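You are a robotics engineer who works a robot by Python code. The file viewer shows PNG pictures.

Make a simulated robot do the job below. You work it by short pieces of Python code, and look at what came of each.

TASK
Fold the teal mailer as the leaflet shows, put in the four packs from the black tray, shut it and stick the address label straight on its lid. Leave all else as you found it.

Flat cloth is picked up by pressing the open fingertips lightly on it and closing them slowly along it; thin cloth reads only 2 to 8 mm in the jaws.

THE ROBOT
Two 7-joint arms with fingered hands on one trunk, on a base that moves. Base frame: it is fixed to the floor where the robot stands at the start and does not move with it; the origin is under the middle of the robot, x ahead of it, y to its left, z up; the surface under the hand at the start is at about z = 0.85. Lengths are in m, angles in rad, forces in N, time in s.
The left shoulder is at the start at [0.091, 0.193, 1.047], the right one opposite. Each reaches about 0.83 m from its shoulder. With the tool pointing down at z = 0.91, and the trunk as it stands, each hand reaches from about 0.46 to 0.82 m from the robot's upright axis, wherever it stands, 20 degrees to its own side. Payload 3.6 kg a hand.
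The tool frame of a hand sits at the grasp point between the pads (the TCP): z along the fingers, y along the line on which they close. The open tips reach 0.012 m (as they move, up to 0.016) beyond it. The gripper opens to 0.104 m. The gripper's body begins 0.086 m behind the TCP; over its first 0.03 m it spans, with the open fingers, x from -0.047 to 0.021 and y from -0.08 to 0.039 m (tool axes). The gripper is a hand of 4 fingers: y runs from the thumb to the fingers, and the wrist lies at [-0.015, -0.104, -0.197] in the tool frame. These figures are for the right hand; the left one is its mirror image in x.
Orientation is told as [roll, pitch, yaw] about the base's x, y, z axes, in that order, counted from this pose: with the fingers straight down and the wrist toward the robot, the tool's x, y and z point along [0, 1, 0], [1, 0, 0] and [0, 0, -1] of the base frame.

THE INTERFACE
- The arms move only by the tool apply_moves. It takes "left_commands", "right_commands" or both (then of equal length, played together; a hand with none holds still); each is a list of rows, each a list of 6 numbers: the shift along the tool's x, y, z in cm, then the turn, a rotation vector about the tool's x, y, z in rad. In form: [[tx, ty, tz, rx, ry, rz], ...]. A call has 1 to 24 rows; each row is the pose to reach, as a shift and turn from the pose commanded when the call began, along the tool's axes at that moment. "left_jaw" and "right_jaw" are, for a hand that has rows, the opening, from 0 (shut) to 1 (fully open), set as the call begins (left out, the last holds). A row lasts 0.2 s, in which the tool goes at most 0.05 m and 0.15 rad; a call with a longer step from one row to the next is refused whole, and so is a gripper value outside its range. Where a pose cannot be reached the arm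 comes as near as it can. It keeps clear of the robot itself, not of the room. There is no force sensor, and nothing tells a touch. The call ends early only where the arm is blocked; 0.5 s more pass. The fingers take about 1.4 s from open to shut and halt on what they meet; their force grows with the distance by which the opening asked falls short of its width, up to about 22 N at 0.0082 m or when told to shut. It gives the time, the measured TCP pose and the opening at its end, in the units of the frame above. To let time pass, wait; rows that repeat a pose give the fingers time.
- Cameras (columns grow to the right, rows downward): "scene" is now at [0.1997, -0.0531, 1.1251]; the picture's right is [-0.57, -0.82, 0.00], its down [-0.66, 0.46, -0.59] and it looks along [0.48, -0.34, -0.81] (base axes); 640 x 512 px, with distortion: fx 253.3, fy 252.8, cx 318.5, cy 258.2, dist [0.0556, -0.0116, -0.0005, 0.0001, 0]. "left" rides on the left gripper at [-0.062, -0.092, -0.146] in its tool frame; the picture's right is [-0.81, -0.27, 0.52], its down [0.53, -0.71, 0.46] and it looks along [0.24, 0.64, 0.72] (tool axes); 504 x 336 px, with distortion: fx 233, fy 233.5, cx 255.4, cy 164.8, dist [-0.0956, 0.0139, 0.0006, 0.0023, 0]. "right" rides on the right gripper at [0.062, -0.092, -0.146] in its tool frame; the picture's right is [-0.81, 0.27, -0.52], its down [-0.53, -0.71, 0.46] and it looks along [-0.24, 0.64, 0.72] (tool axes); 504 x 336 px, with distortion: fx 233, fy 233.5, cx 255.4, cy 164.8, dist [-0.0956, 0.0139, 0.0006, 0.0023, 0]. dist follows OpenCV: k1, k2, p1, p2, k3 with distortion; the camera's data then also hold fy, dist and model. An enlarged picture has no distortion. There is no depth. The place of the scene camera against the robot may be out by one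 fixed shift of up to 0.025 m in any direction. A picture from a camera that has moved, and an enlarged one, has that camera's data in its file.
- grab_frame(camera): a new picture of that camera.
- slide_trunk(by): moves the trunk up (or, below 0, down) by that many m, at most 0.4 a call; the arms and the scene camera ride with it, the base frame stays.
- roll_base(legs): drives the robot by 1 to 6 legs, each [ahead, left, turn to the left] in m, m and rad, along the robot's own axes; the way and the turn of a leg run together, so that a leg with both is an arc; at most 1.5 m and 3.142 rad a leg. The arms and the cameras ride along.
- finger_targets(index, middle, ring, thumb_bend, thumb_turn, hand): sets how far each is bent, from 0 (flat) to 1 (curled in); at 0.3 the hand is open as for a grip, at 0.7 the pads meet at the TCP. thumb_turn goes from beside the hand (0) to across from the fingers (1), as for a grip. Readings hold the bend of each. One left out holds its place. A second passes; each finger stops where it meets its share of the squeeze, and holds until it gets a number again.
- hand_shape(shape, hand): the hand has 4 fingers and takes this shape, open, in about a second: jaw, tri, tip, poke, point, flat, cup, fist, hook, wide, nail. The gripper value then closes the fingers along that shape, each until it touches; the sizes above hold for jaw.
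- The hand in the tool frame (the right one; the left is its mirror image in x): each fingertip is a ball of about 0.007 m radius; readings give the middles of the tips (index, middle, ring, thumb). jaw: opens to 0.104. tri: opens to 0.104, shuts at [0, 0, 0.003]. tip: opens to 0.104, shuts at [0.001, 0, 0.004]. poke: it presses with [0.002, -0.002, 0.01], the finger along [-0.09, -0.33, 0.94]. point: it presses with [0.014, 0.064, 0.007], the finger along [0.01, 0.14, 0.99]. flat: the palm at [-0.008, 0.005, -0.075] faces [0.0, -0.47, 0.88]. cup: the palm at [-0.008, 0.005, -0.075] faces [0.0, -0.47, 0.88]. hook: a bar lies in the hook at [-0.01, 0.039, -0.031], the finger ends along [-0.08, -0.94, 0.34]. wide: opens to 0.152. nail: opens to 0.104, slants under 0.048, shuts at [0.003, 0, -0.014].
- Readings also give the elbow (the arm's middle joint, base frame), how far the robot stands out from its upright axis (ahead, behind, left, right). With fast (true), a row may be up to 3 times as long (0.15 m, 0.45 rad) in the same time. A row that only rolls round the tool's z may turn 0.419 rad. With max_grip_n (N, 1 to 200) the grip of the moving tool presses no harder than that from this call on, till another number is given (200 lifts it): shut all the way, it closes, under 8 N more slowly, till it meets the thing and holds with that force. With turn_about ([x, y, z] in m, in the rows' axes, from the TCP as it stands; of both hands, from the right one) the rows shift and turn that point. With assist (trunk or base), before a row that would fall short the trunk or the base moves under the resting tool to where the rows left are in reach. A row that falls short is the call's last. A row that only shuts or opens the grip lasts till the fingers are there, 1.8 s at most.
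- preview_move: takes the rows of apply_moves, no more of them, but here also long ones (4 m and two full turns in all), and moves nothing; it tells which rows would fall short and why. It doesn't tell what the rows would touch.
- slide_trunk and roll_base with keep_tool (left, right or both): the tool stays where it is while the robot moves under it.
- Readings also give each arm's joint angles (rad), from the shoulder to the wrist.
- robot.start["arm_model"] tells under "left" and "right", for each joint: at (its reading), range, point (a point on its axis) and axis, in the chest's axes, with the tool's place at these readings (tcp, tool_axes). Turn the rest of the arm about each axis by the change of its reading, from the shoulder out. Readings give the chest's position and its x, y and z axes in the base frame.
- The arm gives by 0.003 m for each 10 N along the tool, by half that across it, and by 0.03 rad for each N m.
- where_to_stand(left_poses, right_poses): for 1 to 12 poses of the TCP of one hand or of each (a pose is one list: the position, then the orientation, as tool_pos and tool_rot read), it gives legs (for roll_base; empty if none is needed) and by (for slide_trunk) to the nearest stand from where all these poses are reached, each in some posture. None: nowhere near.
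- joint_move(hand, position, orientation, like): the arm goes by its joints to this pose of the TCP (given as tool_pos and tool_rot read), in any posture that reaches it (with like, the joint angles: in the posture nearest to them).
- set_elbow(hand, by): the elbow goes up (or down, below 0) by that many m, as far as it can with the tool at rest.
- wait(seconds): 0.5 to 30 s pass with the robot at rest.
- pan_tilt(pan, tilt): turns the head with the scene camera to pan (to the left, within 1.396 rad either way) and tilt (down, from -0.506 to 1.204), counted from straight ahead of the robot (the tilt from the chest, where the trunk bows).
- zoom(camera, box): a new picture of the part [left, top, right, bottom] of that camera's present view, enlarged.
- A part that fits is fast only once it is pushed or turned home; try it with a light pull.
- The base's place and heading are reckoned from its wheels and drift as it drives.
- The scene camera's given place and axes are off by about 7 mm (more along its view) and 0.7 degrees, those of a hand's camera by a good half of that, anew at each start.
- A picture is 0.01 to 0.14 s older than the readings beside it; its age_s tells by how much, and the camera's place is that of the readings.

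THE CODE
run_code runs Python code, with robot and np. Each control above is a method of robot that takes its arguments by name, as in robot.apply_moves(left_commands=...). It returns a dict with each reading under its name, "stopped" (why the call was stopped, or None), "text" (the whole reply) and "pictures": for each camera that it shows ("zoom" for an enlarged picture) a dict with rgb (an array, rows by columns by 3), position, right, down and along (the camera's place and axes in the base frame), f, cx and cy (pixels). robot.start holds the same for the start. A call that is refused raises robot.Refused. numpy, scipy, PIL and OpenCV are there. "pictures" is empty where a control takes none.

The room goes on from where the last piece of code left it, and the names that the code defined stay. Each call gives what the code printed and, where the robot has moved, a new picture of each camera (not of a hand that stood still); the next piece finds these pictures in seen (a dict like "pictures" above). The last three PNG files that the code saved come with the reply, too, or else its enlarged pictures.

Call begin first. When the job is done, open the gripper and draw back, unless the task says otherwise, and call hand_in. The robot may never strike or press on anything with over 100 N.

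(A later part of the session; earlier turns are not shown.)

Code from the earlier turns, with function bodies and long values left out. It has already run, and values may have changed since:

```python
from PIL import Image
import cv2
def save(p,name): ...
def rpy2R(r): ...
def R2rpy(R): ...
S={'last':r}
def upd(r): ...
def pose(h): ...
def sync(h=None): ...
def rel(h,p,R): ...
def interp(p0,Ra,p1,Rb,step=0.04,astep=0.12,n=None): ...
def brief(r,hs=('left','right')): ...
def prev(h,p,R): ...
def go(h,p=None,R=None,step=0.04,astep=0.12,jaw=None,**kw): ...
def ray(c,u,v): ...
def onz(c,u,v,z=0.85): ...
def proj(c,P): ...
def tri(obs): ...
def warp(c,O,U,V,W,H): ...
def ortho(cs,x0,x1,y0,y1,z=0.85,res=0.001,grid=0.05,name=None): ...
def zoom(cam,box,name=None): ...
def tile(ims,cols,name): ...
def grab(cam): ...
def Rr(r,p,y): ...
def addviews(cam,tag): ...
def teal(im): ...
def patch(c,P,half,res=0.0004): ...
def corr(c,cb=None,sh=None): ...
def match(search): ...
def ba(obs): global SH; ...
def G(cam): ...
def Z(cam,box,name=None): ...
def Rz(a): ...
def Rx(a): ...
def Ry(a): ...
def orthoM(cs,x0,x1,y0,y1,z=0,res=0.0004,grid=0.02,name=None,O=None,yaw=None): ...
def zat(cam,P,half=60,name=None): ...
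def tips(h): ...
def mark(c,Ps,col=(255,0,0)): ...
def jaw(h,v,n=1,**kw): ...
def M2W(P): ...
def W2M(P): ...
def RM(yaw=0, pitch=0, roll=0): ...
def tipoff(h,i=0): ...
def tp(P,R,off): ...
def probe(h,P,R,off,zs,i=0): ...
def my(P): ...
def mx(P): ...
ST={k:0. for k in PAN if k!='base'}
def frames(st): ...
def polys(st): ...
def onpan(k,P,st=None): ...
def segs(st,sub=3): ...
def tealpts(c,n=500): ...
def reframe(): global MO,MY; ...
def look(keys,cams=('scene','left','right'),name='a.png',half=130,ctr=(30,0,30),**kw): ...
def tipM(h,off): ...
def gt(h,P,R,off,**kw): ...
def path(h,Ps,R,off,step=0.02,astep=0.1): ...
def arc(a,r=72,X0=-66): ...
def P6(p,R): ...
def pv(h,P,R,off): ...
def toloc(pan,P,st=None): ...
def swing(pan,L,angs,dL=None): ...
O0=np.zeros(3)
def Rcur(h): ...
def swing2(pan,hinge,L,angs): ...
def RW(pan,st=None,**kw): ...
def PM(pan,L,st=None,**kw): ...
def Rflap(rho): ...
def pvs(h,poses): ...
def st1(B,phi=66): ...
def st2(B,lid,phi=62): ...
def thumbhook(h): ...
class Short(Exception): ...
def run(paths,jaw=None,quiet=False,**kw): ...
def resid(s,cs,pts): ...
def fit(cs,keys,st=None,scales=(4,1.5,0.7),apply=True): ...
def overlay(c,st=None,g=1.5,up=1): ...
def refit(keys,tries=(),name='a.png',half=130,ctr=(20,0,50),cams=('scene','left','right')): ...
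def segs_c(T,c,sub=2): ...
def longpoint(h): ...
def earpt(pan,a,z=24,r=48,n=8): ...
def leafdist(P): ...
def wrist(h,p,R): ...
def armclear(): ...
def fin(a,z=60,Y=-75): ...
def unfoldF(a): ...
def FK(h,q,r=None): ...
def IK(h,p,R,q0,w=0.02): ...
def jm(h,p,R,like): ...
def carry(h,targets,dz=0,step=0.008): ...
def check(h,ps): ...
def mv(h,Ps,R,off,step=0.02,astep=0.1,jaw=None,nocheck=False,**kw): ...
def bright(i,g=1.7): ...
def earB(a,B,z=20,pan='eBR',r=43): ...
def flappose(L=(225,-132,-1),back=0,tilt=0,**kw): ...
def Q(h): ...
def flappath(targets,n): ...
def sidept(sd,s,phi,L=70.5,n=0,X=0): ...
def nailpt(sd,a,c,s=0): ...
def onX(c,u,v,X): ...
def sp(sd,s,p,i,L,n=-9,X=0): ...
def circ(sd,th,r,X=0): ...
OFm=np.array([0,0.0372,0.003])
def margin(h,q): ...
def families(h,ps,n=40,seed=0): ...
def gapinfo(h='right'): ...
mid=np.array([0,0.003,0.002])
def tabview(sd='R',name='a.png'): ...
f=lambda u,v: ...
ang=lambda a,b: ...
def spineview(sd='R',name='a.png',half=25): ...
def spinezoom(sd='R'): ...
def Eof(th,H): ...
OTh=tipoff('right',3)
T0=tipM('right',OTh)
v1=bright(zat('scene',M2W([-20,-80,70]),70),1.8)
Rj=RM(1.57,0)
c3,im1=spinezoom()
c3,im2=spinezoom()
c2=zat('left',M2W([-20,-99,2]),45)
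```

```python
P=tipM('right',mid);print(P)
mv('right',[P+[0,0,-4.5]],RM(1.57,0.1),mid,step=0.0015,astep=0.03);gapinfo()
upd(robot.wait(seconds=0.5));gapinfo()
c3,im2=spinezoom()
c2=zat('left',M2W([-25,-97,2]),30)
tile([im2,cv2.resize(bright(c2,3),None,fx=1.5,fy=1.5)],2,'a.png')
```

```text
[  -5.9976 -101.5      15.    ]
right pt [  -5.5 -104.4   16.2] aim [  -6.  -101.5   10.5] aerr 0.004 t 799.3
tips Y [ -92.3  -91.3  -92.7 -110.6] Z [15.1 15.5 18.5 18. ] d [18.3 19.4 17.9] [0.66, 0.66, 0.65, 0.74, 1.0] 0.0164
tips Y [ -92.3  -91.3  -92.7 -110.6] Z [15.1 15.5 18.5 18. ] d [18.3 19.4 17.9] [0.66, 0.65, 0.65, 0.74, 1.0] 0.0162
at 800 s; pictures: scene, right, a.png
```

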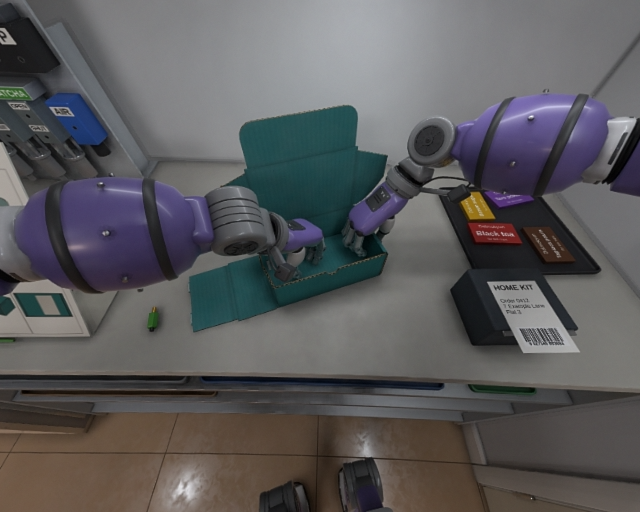

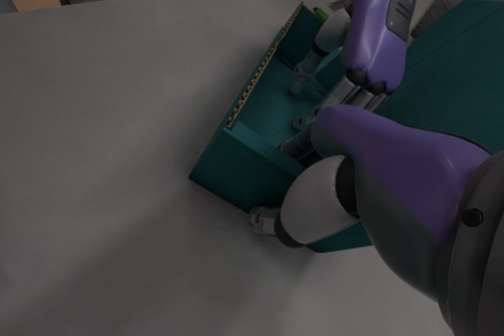

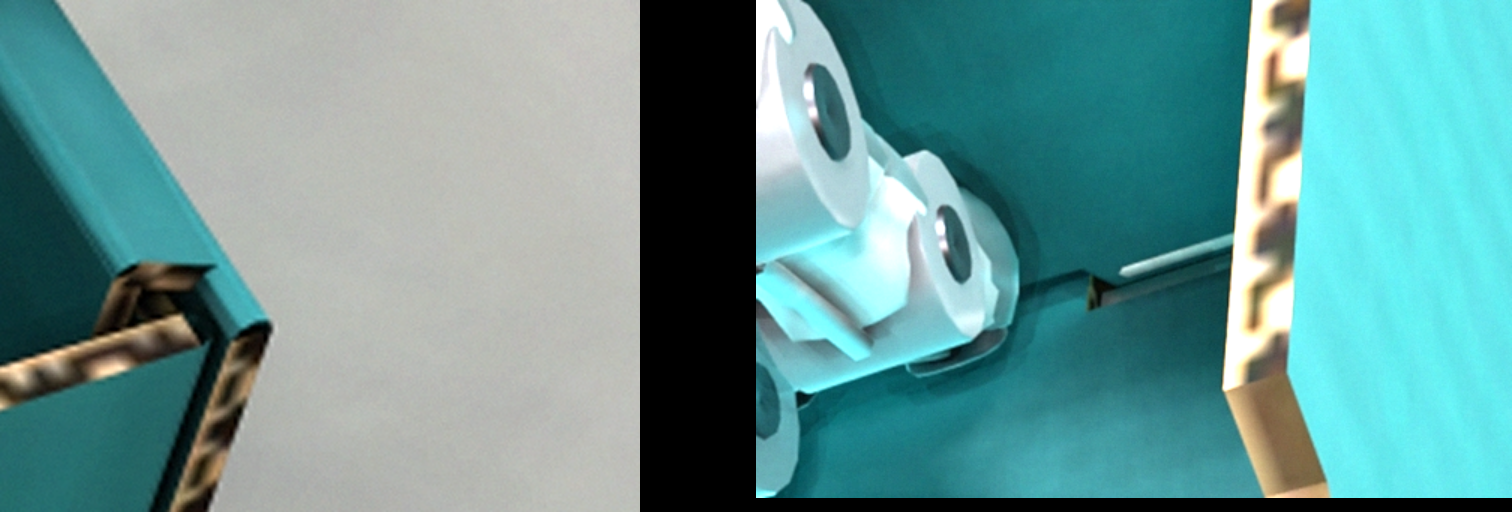

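```python
refit(['x','y','yaw'],name=None,ctr=(-20,-50,60),half=110);reframe();gapinfo()
c3=zat('scene',M2W([-63,-106,70]),12)
ov=cv2.resize(overlay(c3,g=2.2)[128:384,160:480],None,fx=2,fy=2,interpolation=cv2.INTER_CUBIC)
P=tipM('right',O0);print(P)
mv('right',[[P[0],-105,P[2]+2]],Rcur('right'),O0,step=0.002)
jaw('right',0.3,n=2);upd(robot.wait(seconds=1));gapinfo()
c3,im2=spinezoom()
c2=zat('left',M2W([-25,-97,2]),30)
tile([ov,im2,cv2.resize(bright(c2,3),None,fx=1.25,fy=1.25),overlay(c2,g=3,up=1.25)],2,'a.png')
```

```text
x=556.1(0.1) y=-87.9(0.1) yaw=6.5(0.1) inl 0.37
tips Y [ -93.8  -92.7  -94.1 -112.1] Z [15.1 15.5 18.5 18. ] d [18.3 19.4 18. ] [0.66, 0.65, 0.65, 0.74, 1.0] 0.0162
[  -5.94   -105.7836   12.7895]
right pt [  -5.8 -108.7   18.8] aim [  -5.9 -105.    14.8] aerr 0.004 t 800.2
tips Y [ -77.   -80.6  -82.2 -128.3] Z [ 9.4 10.6 14.1 16.9] d [51.3 47.7 46.1] [0.53, 0.56, 0.57, 0.58, 1.0] 0.0347
at 803 s; pictures: scene, right, a.png
```

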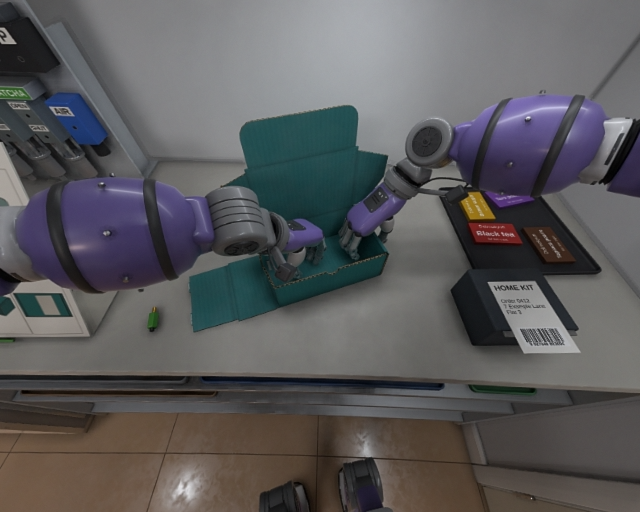

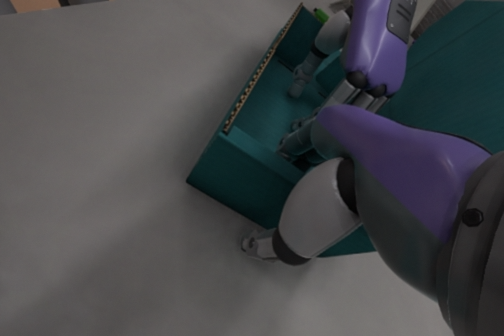

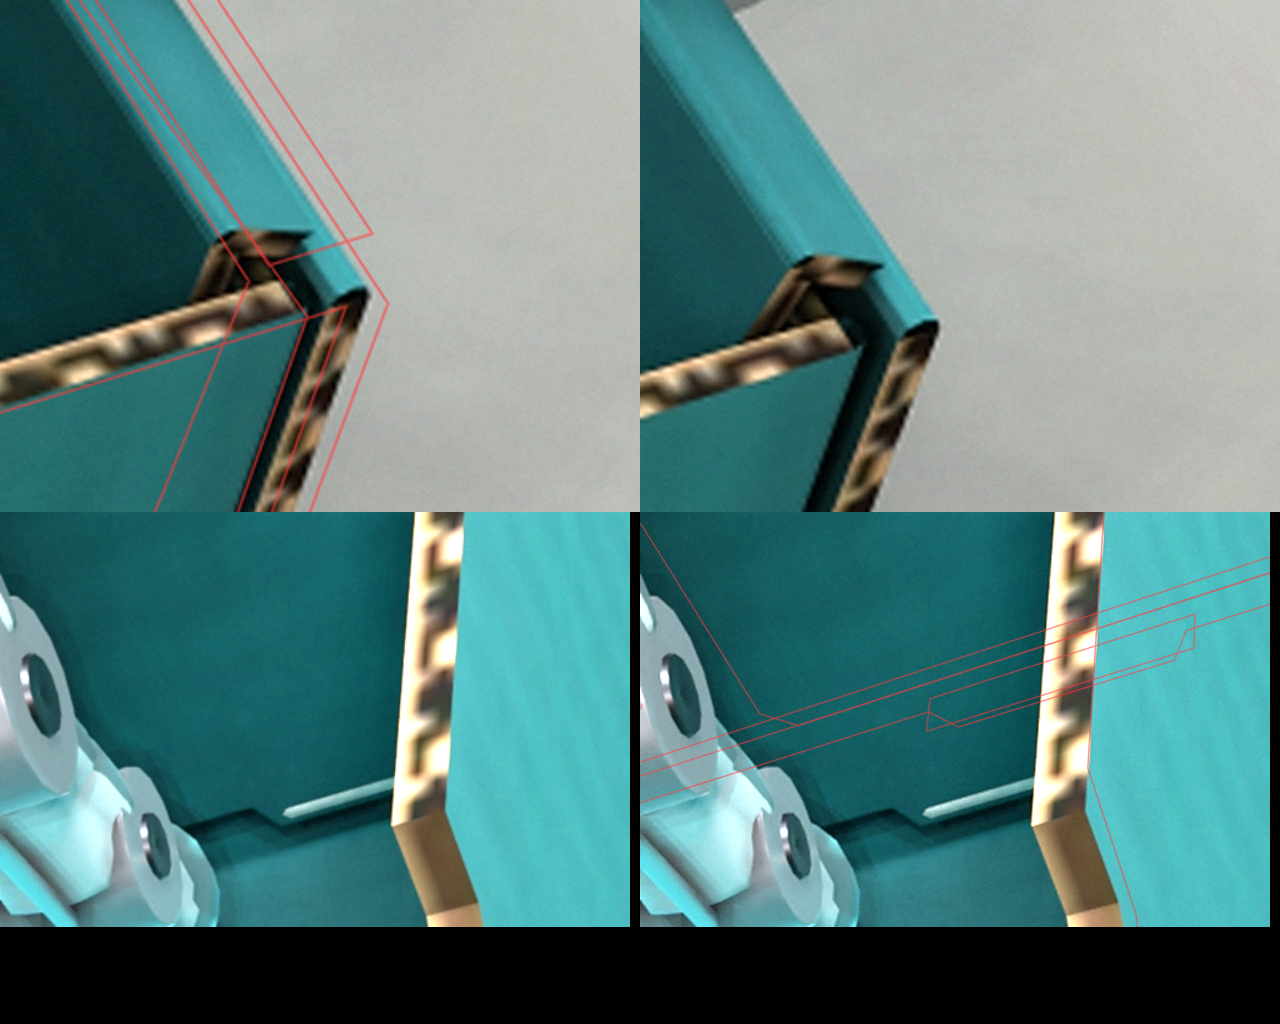

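```python
Rj=RM(1.57,0)
mv('right',[[-2,-107,24]],Rj,O0,step=0.003)
jaw('right',0.1);jaw('right',0.0,n=2,max_grip_n=200);upd(robot.wait(seconds=0.7));gapinfo();print(W2M(pose('right')[0]).round(1))
c2=zat('left',M2W([-25,-97,2]),30);imA=cv2.resize(bright(c2,3),None,fx=1.25,fy=1.25)
c3,imB=spinezoom()
P=tipM('left',O0)
mv('left',[[P[0],P[1],30],[-12,25,120]],Rcur('left'),O0,step=0.02)
mv('left',[[-90,10,150]],RM(-0.7,0),O0,step=0.025)
upd(robot.hand_shape(shape='point',hand='left'));r=upd(robot.wait(seconds=0.5));OLp=tipoff('left',0)
mv('left',[[-50,-100,105]],RM(-0.7,0),OLp,step=0.025);gapinfo()
ST.update(sR=91,pR=70,iR=110)
refit(['x','y','yaw'],name=None,ctr=(-20,-80,60),half=80);reframe();gapinfo();print(W2M(tips('left'))[0].round(1))
c4=zat('right',M2W([-55,-105,78]),50);c2=zat('left',M2W([-58,-103,76]),42)
tile([imA,imB,overlay(c4,g=2.5,up=1.25),overlay(c2,g=3,up=1.25)],2,'a.png')
```

```text
right pt [  -1.5 -106.2   25.2] aim [  -2 -107   24] aerr 0.006 t 804.0
tips Y [ -94.9  -92.9  -93.8 -112.3] Z [21.5 22.6 26.8 24.7] d [17.4 19.5 18.5] [0.66, 0.66, 0.65, 0.68, 1.0] 0.0116
[  -1.9 -107.7   25.6]
left pt [-11.6  24.  120. ] aim [-12  25 120] aerr 0.003 t 809.3
left pt [-90.2   8.7 152.9] aim [-90  10 150] aerr 0.008 t 810.5
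left pt [ -50.3 -100.   106. ] aim [ -50 -100  105] aerr 0.004 t 813.7
tips Y [ -93.9  -92.9  -92.9 -111.3] Z [20.2 22.3 25.4 23.4] d [17.4 18.4 18.5] [0.66, 0.66, 0.66, 0.68, 1.0] 0.012
x=558.9(0.1) y=-86.4(0.1) yaw=5.2(0.1) inl 0.43
tips Y [ -95.2  -93.9  -93.4 -112.5] Z [20.2 22.3 25.4 23.4] d [17.3 18.7 19.1] [0.66, 0.66, 0.66, 0.68, 1.0] 0.012
[ -51.  -102.4  106. ]
at 814 s; pictures: scene, right, left, a.png
```

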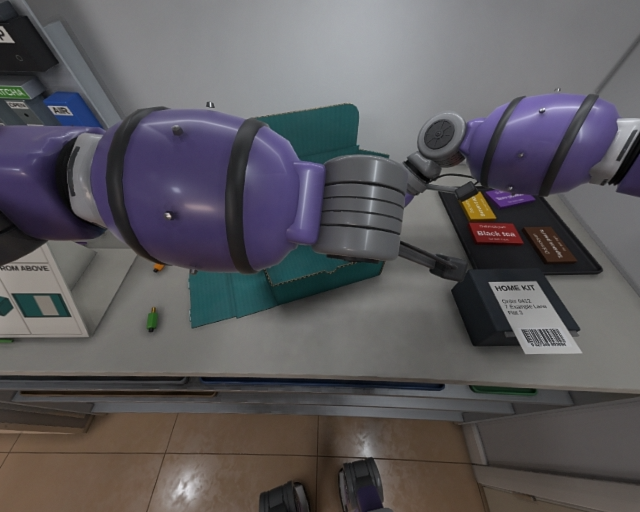

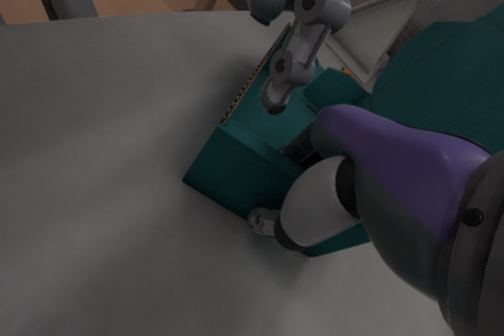

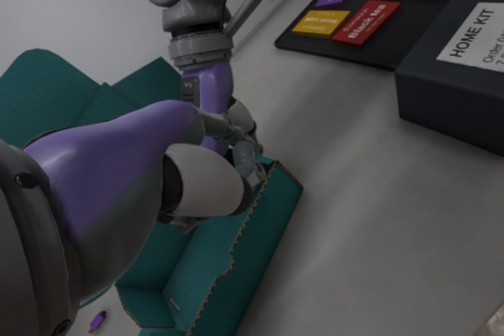

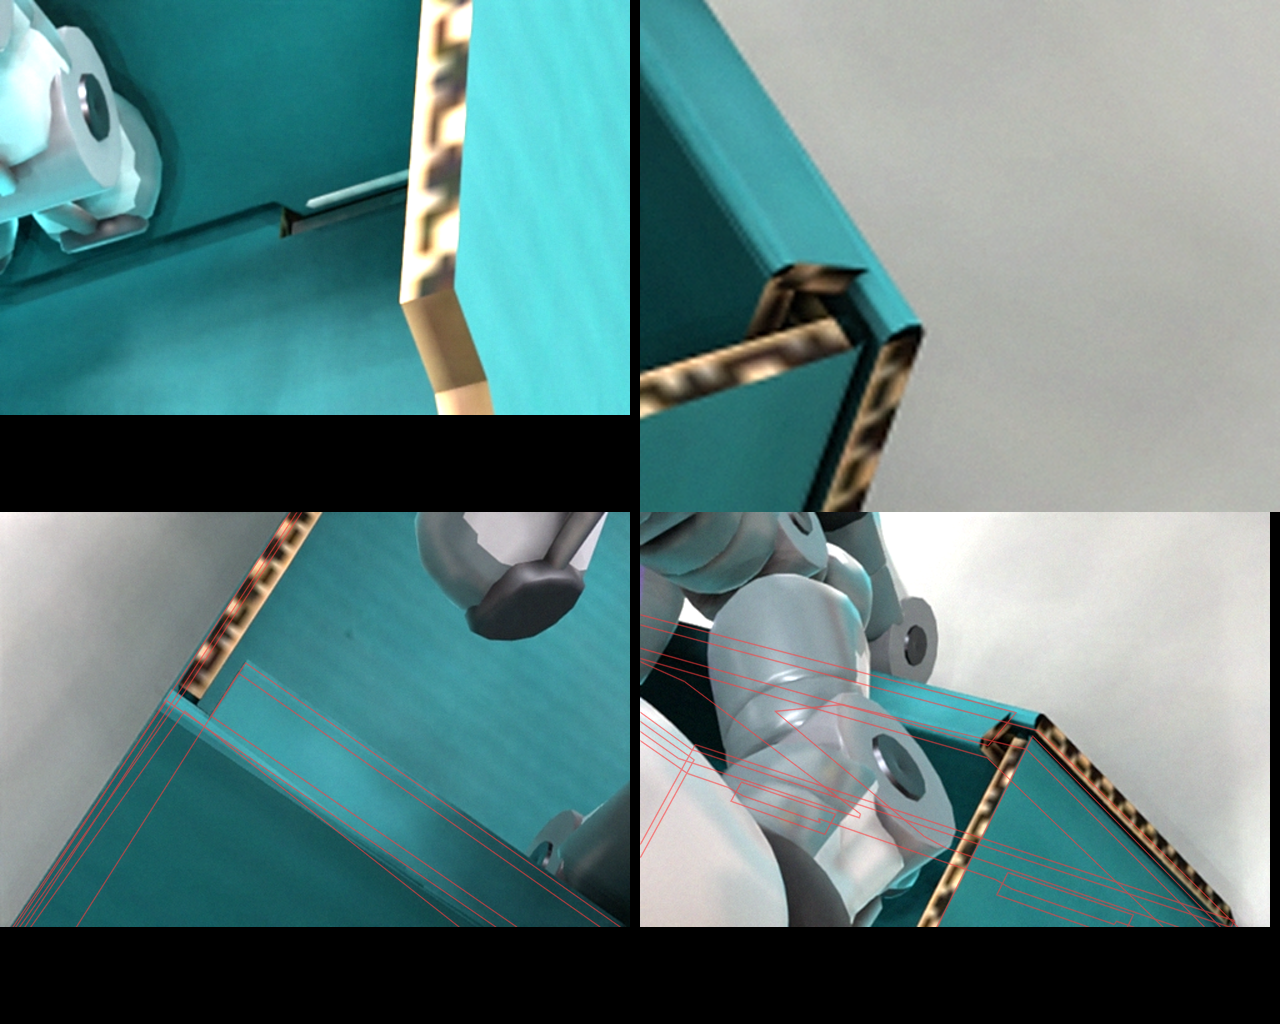

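```python
Rp=RM(-0.7,0)
mv('left',[[-50,-101.5,90],[-50,-101.5,83]],Rp,OLp,step=0.006);print(W2M(tips('left'))[0].round(1))
P=tipM('right',mid)
mv('right',[P+[0,0,-3]],RM(1.57,0.08),mid,step=0.0015,astep=0.03)
ims=[]
for Pq in ([-51.5,-100,75],[-53,-98.5,67]):
    mv('left',[Pq],Rp,OLp,step=0.002);print(W2M(tips('left'))[0].round(1));gapinfo()
    ims+=[bright(zat('right',M2W([-55,-105,74]),50),2.5),bright(zat('left',M2W([-60,-103,72]),25),3)]
tile(ims,2,'a.png')
```

```text
left pt [ -50.5 -103.    84.8] aim [ -50.  -101.5   83. ] aerr 0.007 t 815.2
[ -50.5 -103.    84.8]
right pt [  -2.9 -104.1   22. ] aim [  -2.6 -105.2   19. ] aerr 0.006 t 816.3
left pt [ -52.9 -100.6   80.5] aim [ -51.5 -100.    75. ] aerr 0.021 t 817.7
[ -52.4 -102.1   82.3]
tips Y [ -94.2  -94.1  -93.  -112.8] Z [20.1 20.5 23.8 23.2] d [18.7 18.7 19.8] [0.67, 0.67, 0.66, 0.68, 1.0] 0.0125
left pt [ -52.8 -101.9   79. ] aim [-53.  -98.5  67. ] aerr 0.042 t 819.2
[ -50.9 -105.2   81.8]
tips Y [ -94.3  -94.2  -93.1 -112.9] Z [19.9 20.4 23.7 23.1] d [18.7 18.7 19.8] [0.66, 0.67, 0.66, 0.68, 1.0] 0.0125
at 819 s; pictures: scene, right, left, a.png
```

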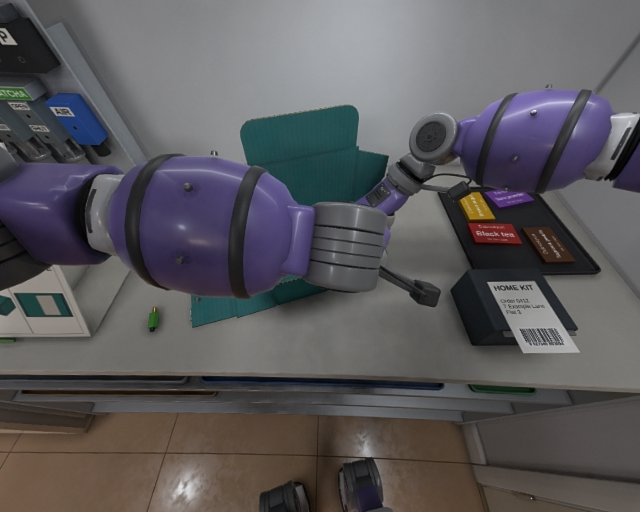

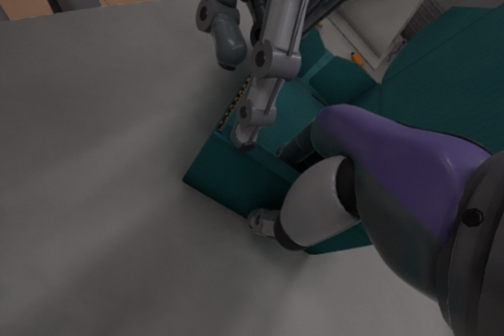

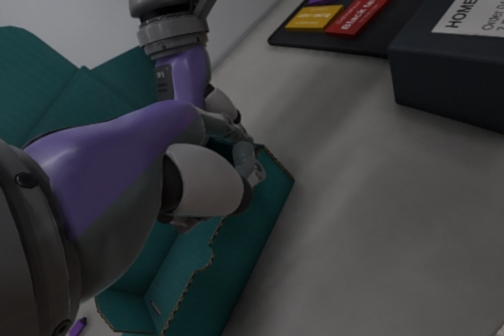

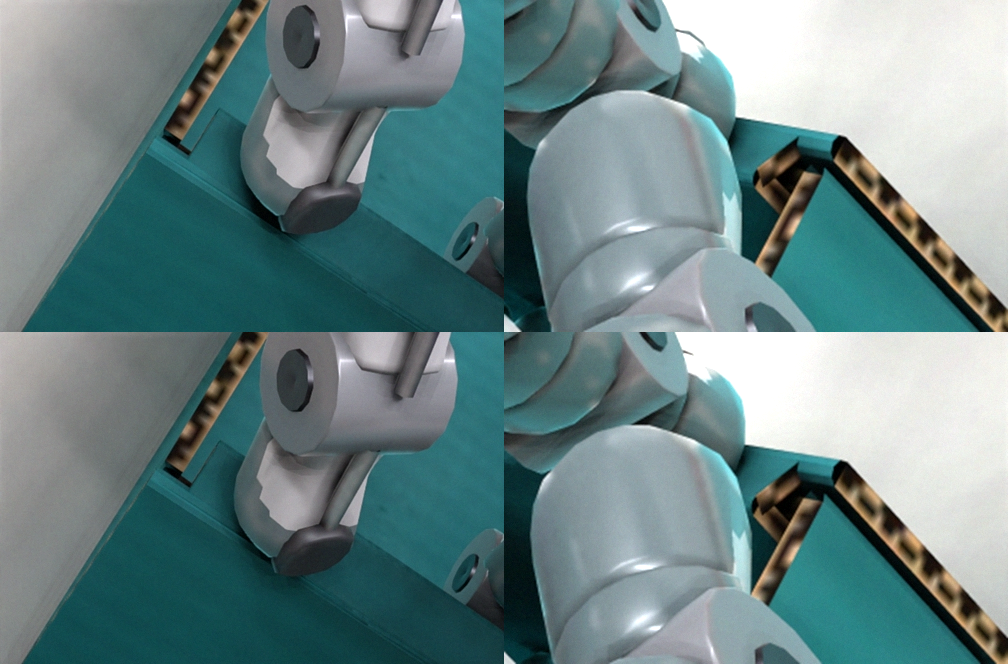

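```python
c3=spineview('R','a.png');tabview('R','b.png')
c=G('scene');Image.fromarray(bright(c,1.5)).resize((1280,1024)).save('c.png')
```

```text
at 819 s; pictures: a.png, b.png, c.png
```

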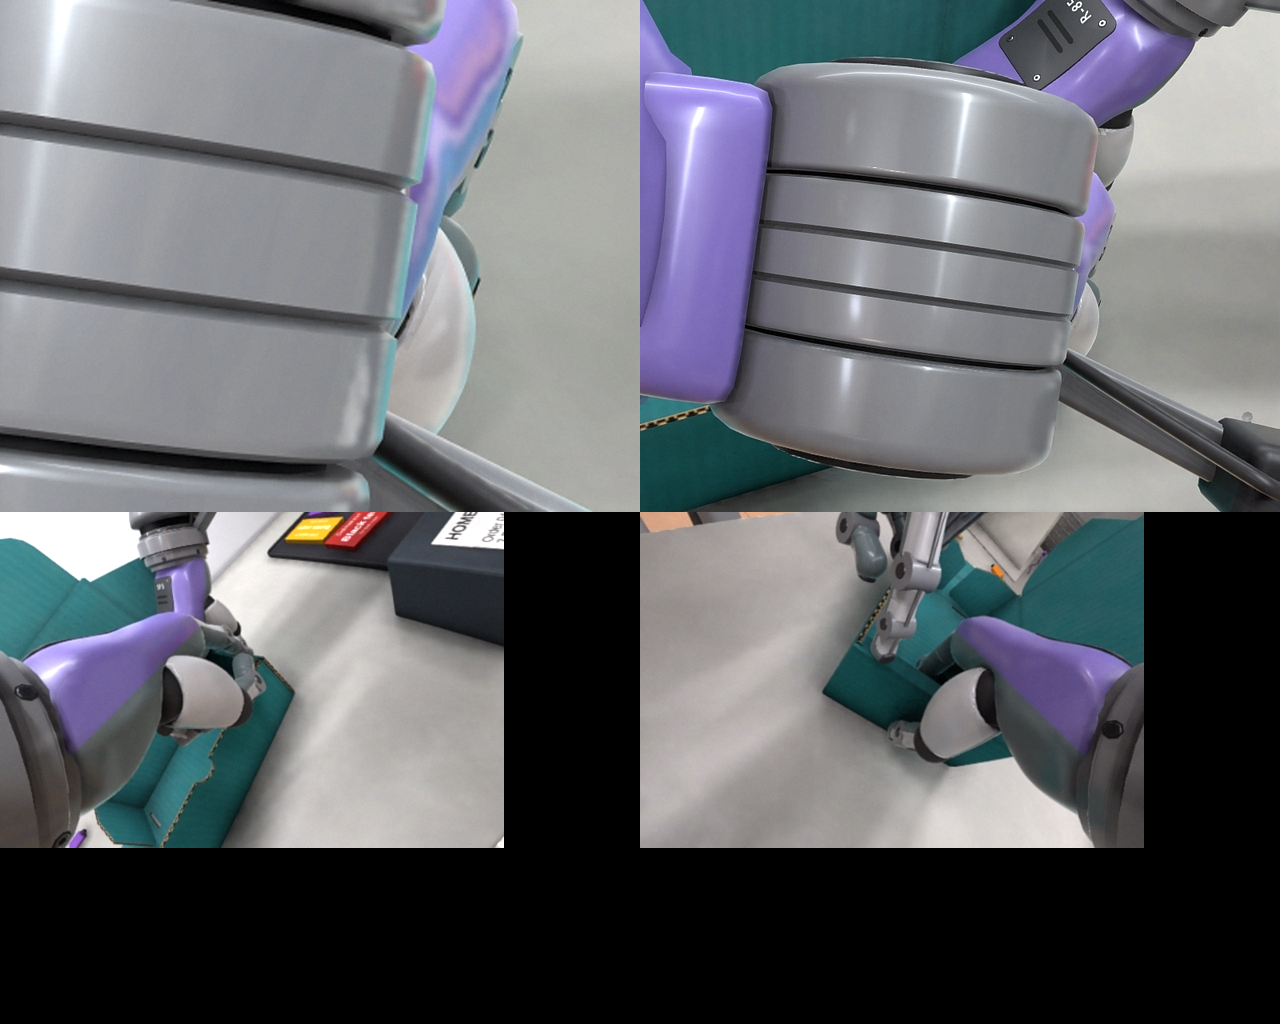

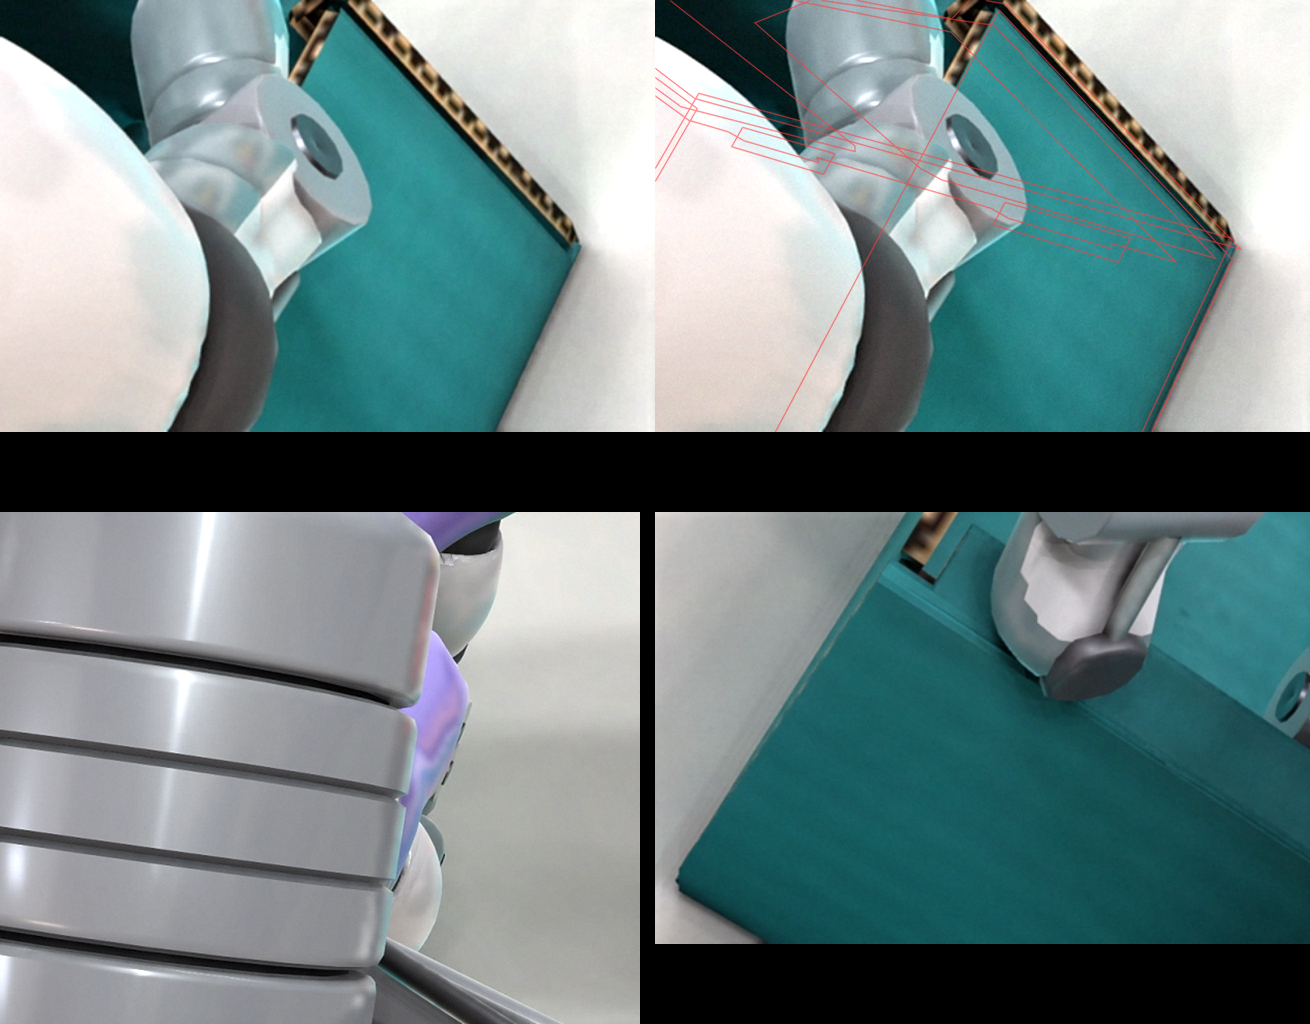

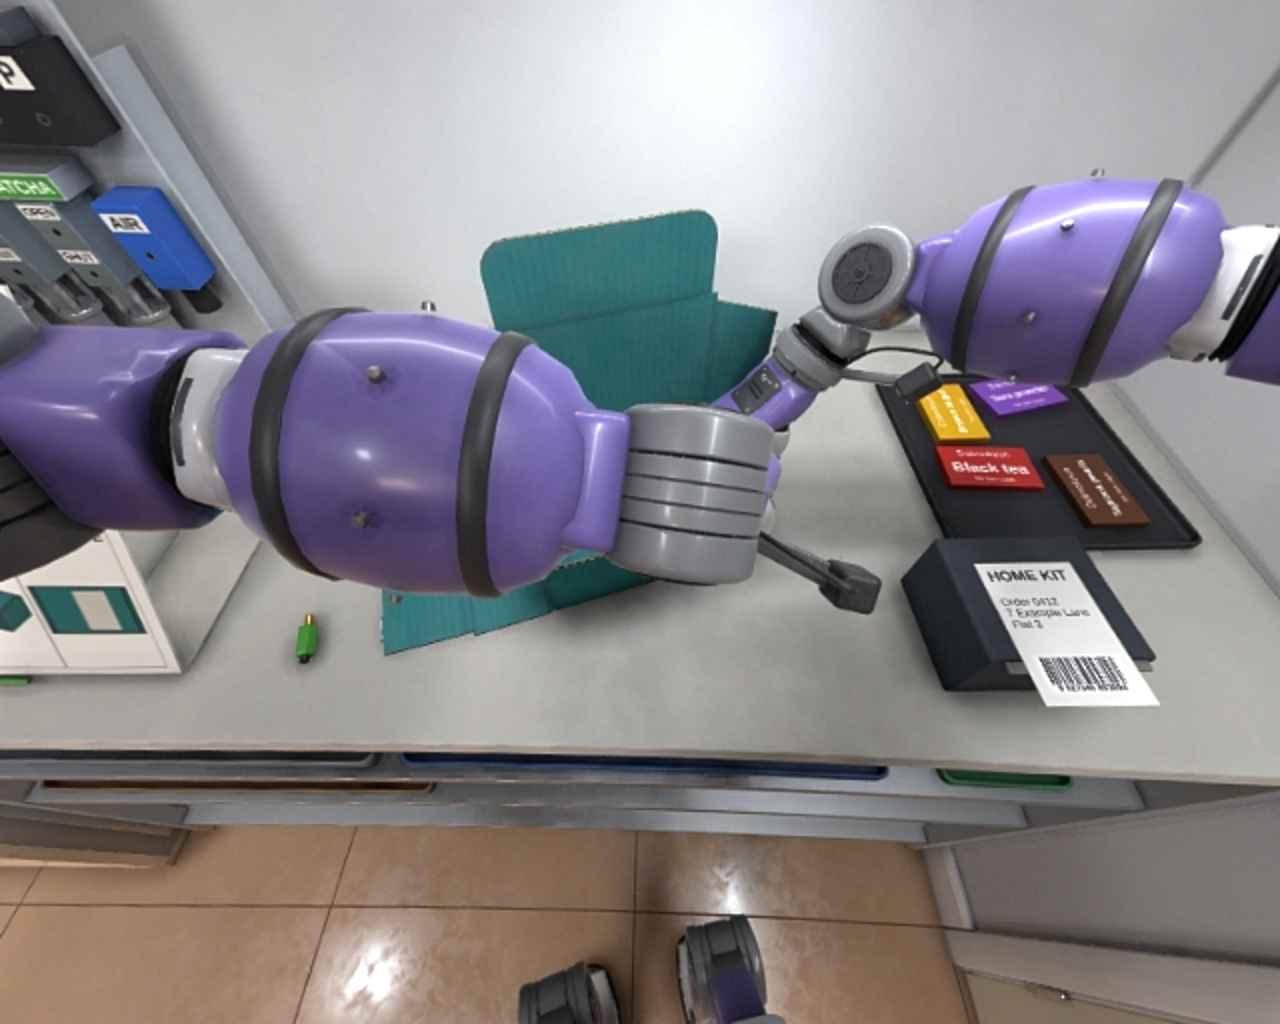

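View /workdir/runs/start0/leaflet.png

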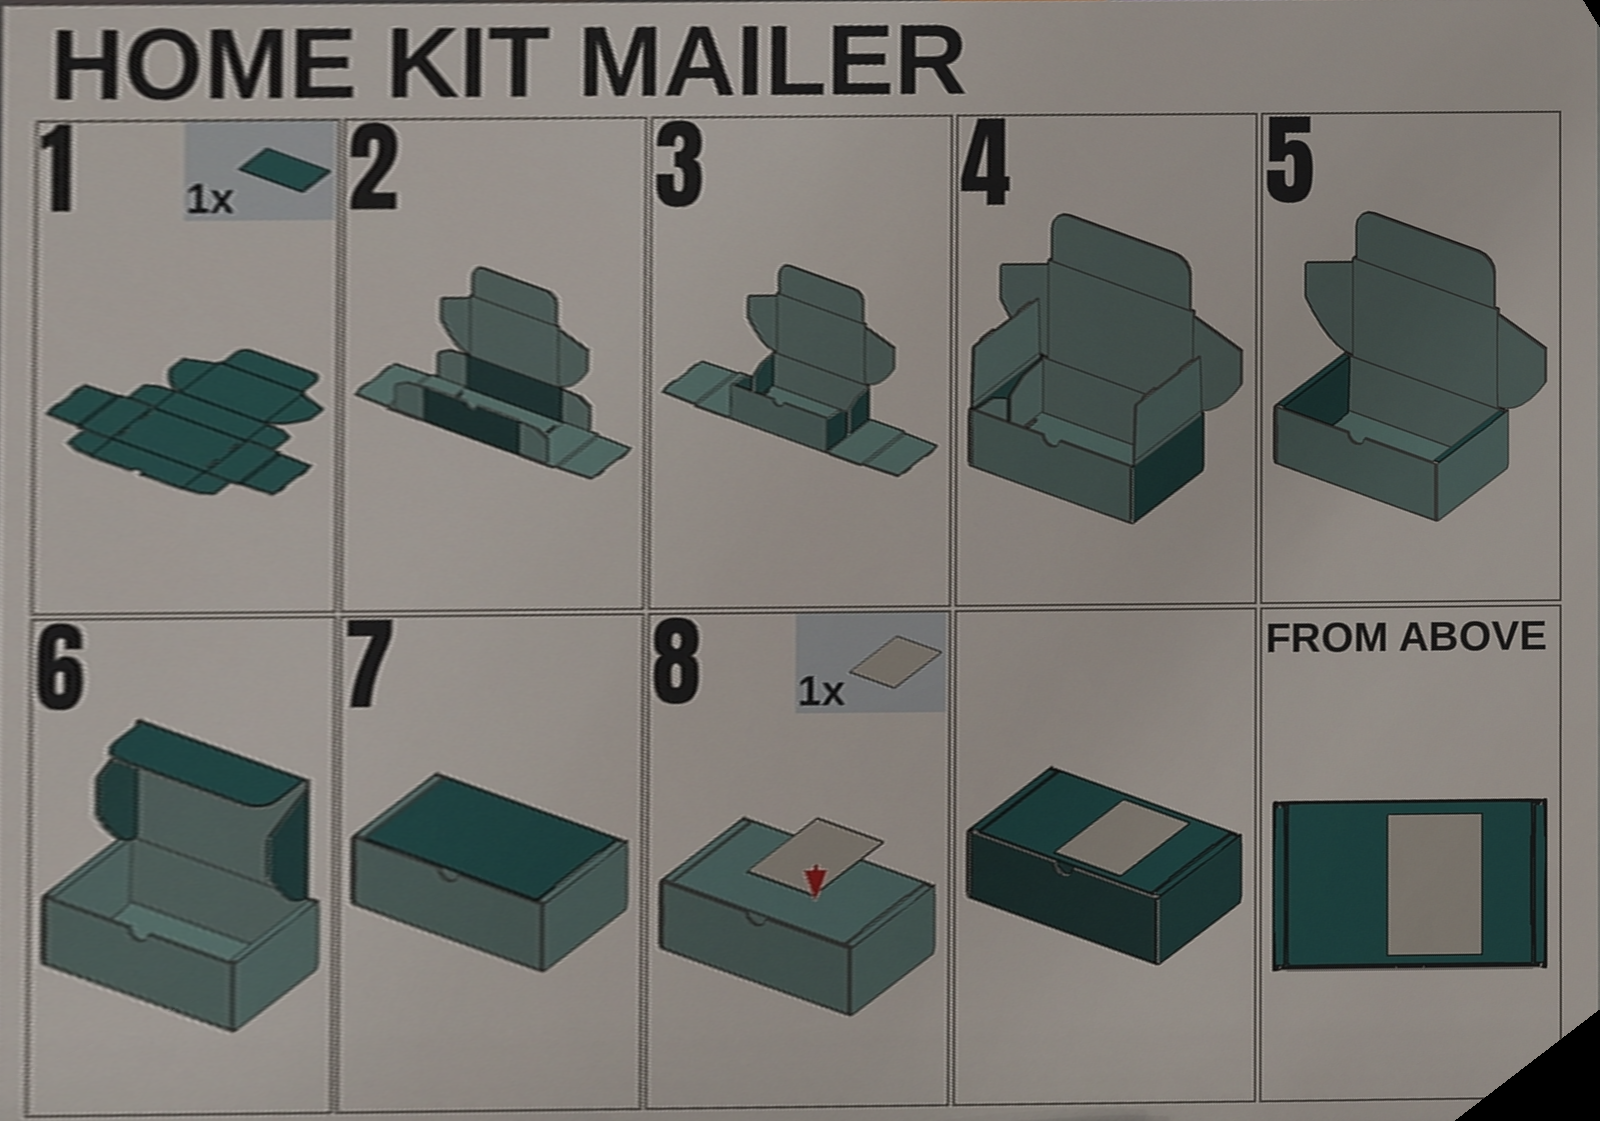

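```python
print(W2M(tips('left')).round(1)); gapinfo('right')
RLp=RM(-0.7,0)
mv('left',[[-53,-99,80],[-53,-99,90]],RLp,OLp,step=0.008)
print(W2M(tips('left')).round(1)); gapinfo('right')
r=jaw('right',0.07,n=3); gapinfo('right')
c=zat('right',M2W([-58,-106,70]),22);c4=zat('right',M2W([-50,-108,50]),70)
tile([cv2.resize(bright(c,2.5),None,fx=1.3,fy=1.3),overlay(c4,g=2.5,up=1.3)],2,'a.png')
```

```text
[[ -50.9 -105.2   81.8]
 [ -92.1  -36.2  133.4]
 [ -85.5  -23.1  139.4]
 [ -81.5  -83.8  105.4]]
tips Y [ -94.3  -94.2  -93.1 -112.9] Z [19.9 20.4 23.7 23.1] d [18.7 18.7 19.8] [0.66, 0.67, 0.66, 0.68, 1.0] 0.0125
left pt [-54.7 -99.3  91.2] aim [-53 -99  90] aerr 0.007 t 820.5
[[-57.4 -96.   90.3]
 [-92.6 -35.3 148.5]
 [-86.  -22.4 154.8]
 [-82.8 -82.  118.9]]
tips Y [ -94.3  -94.2  -93.1 -112.9] Z [20.1 20.5 23.8 23.2] d [18.7 18.7 19.8] [0.66, 0.67, 0.66, 0.68, 1.0] 0.0125
tips Y [ -94.3  -95.1  -94.  -113.7] Z [18.3 20.1 22.6 23.2] d [19.3 18.6 19.7] [0.66, 0.67, 0.65, 0.67, 1.0] 0.0129
at 822 s; pictures: scene, left, a.png
```

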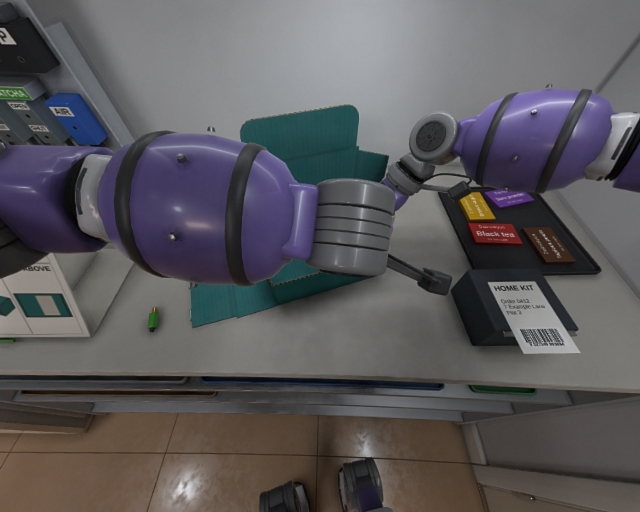

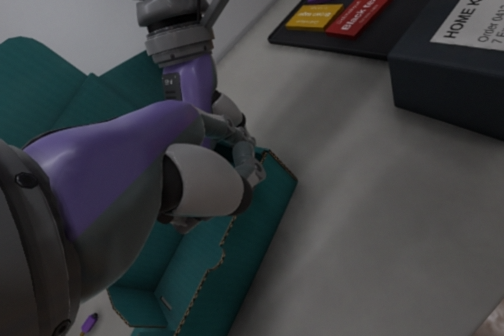

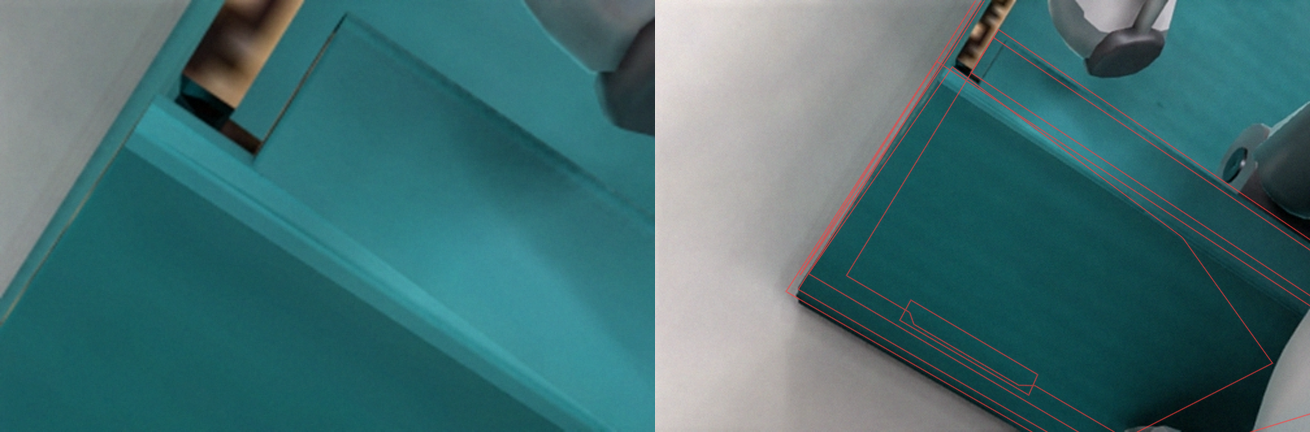

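```python
for v in [0.105,0.14]:
    r=jaw('right',v,n=3); gapinfo('right')
print(S['last']['right_fingertips'],S['last']['left_fingertips'],S['last']['left_bend'],OLp)
c=zat('right',M2W([-58,-106,70]),22);c4=zat('right',M2W([-50,-108,50]),70)
tile([cv2.resize(bright(c,2.5),None,fx=1.3,fy=1.3),overlay(c4,g=2.5,up=1.3)],2,'a.png')
```

```text
tips Y [ -95.6  -95.   -93.  -116.2] Z [17.4 18.  21.  20.5] d [20.6 21.2 23.2] [0.65, 0.65, 0.65, 0.66, 1.0] 0.0121
tips Y [ -93.1  -95.2  -96.  -117.1] Z [17.2 18.  21.8 21.2] d [24.  21.9 21.1] [0.64, 0.66, 0.66, 0.65, 1.0] 0.0135
[[0.0073, 0.0155, 0.0042], [-0.0112, 0.0133, 0.0035], [-0.0277, 0.0121, -0.0002], [0.0005, -0.0088, 0.0021]] [[-0.0144, 0.0637, 0.0006], [0.0105, -0.0066, -0.0569], [0.0246, -0.0098, -0.0632], [-0.0186, 0.0311, -0.027]] [0.29, 1.0, 1.0, 0.99, 0.87] [-0.0135  0.0636  0.0007]
at 824 s; pictures: scene, a.png
```

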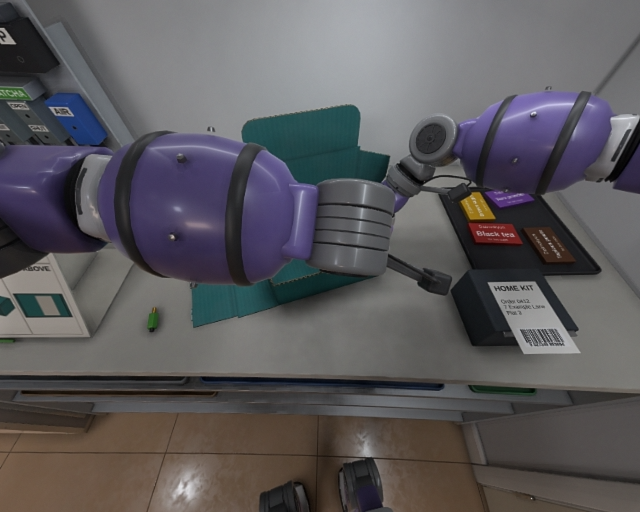

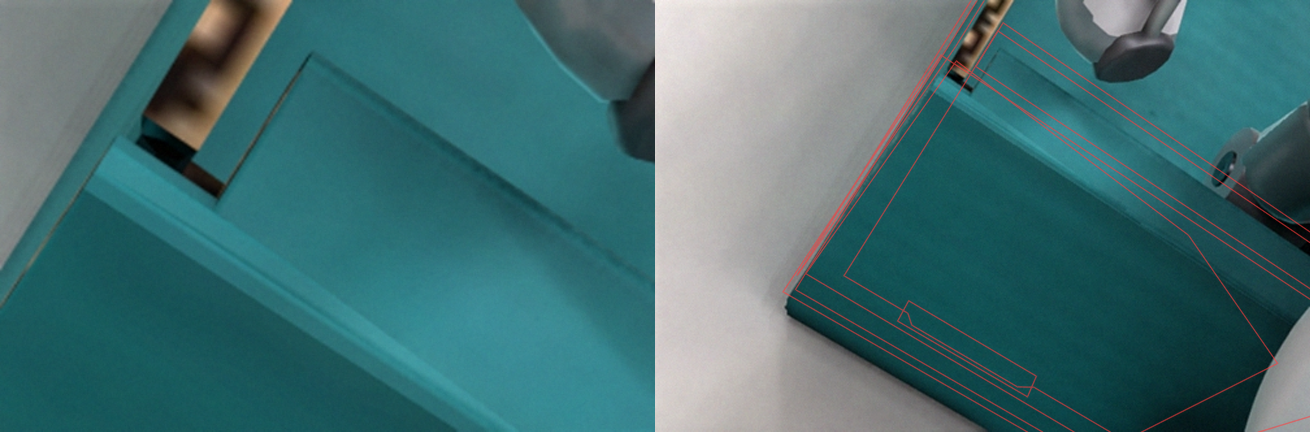

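```python
for yw,pt in [(0,0),(-0.3,0),(0,0.15),(-0.3,0.15)]:
    ps=path('left',[[-55,-102,92],[-55,-102,68]],RM(yw,pt),OLp,0.03,0.12)
    try:
        check('left',ps);print(yw,pt,'ok')
    except Exception as e: print(yw,pt,str(e)[:300])
```

```text
0 0 ok
-0.3 0 ok
0 0.15 ok
-0.3 0.15 ok
at 824 s; pictures: scene
```

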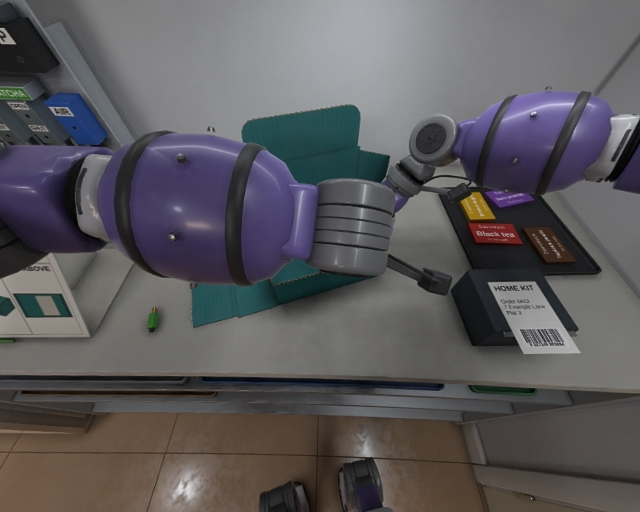

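```python
RLp=RM(-0.1,0.05)
mv('left',[[-56,-101.5,93]],RLp,OLp,step=0.02,astep=0.08)
print(W2M(tips('left'))[0].round(1))
ims=[]
def shot():
    c=zat('right',M2W([-56,-106,72]),22);ims.append(cv2.resize(bright(c,2.5),None,fx=1.3,fy=1.3));return c
shot()
for z in [80,75]:
    mv('left',[[-56,-101.5,z]],RLp,OLp,step=0.005);print(W2M(tips('left'))[0].round(1),S['last']['left_bend']);gapinfo('right');shot()
tile(ims,2,'a.png')
```

```text
left pt [ -56.6 -100.9   94.7] aim [ -56.  -101.5   93. ] aerr 0.010 t 826.3
[ -56.6 -101.8   94.8]
left pt [ -57.3 -102.9   84. ] aim [ -56.  -101.5   80. ] aerr 0.011 t 827.4
[ -57.3 -103.8   84.1] [0.28, 1.0, 1.0, 0.99, 0.87]
tips Y [ -93.   -95.5  -95.9 -117.3] Z [17.1 18.9 21.7 21.7] d [24.3 21.8 21.4] [0.64, 0.66, 0.66, 0.65, 1.0] 0.0142
left pt [ -56.8 -103.7   82. ] aim [ -56.  -101.5   75. ] aerr 0.023 t 828.3
[ -56.6 -103.4   83. ] [0.28, 1.0, 1.0, 0.99, 0.87]
tips Y [ -93.   -97.   -95.8 -117.2] Z [16.9 18.6 21.6 21.6] d [24.3 20.3 21.4] [0.64, 0.67, 0.66, 0.65, 1.0] 0.0143
at 828 s; pictures: scene, left, a.png
```

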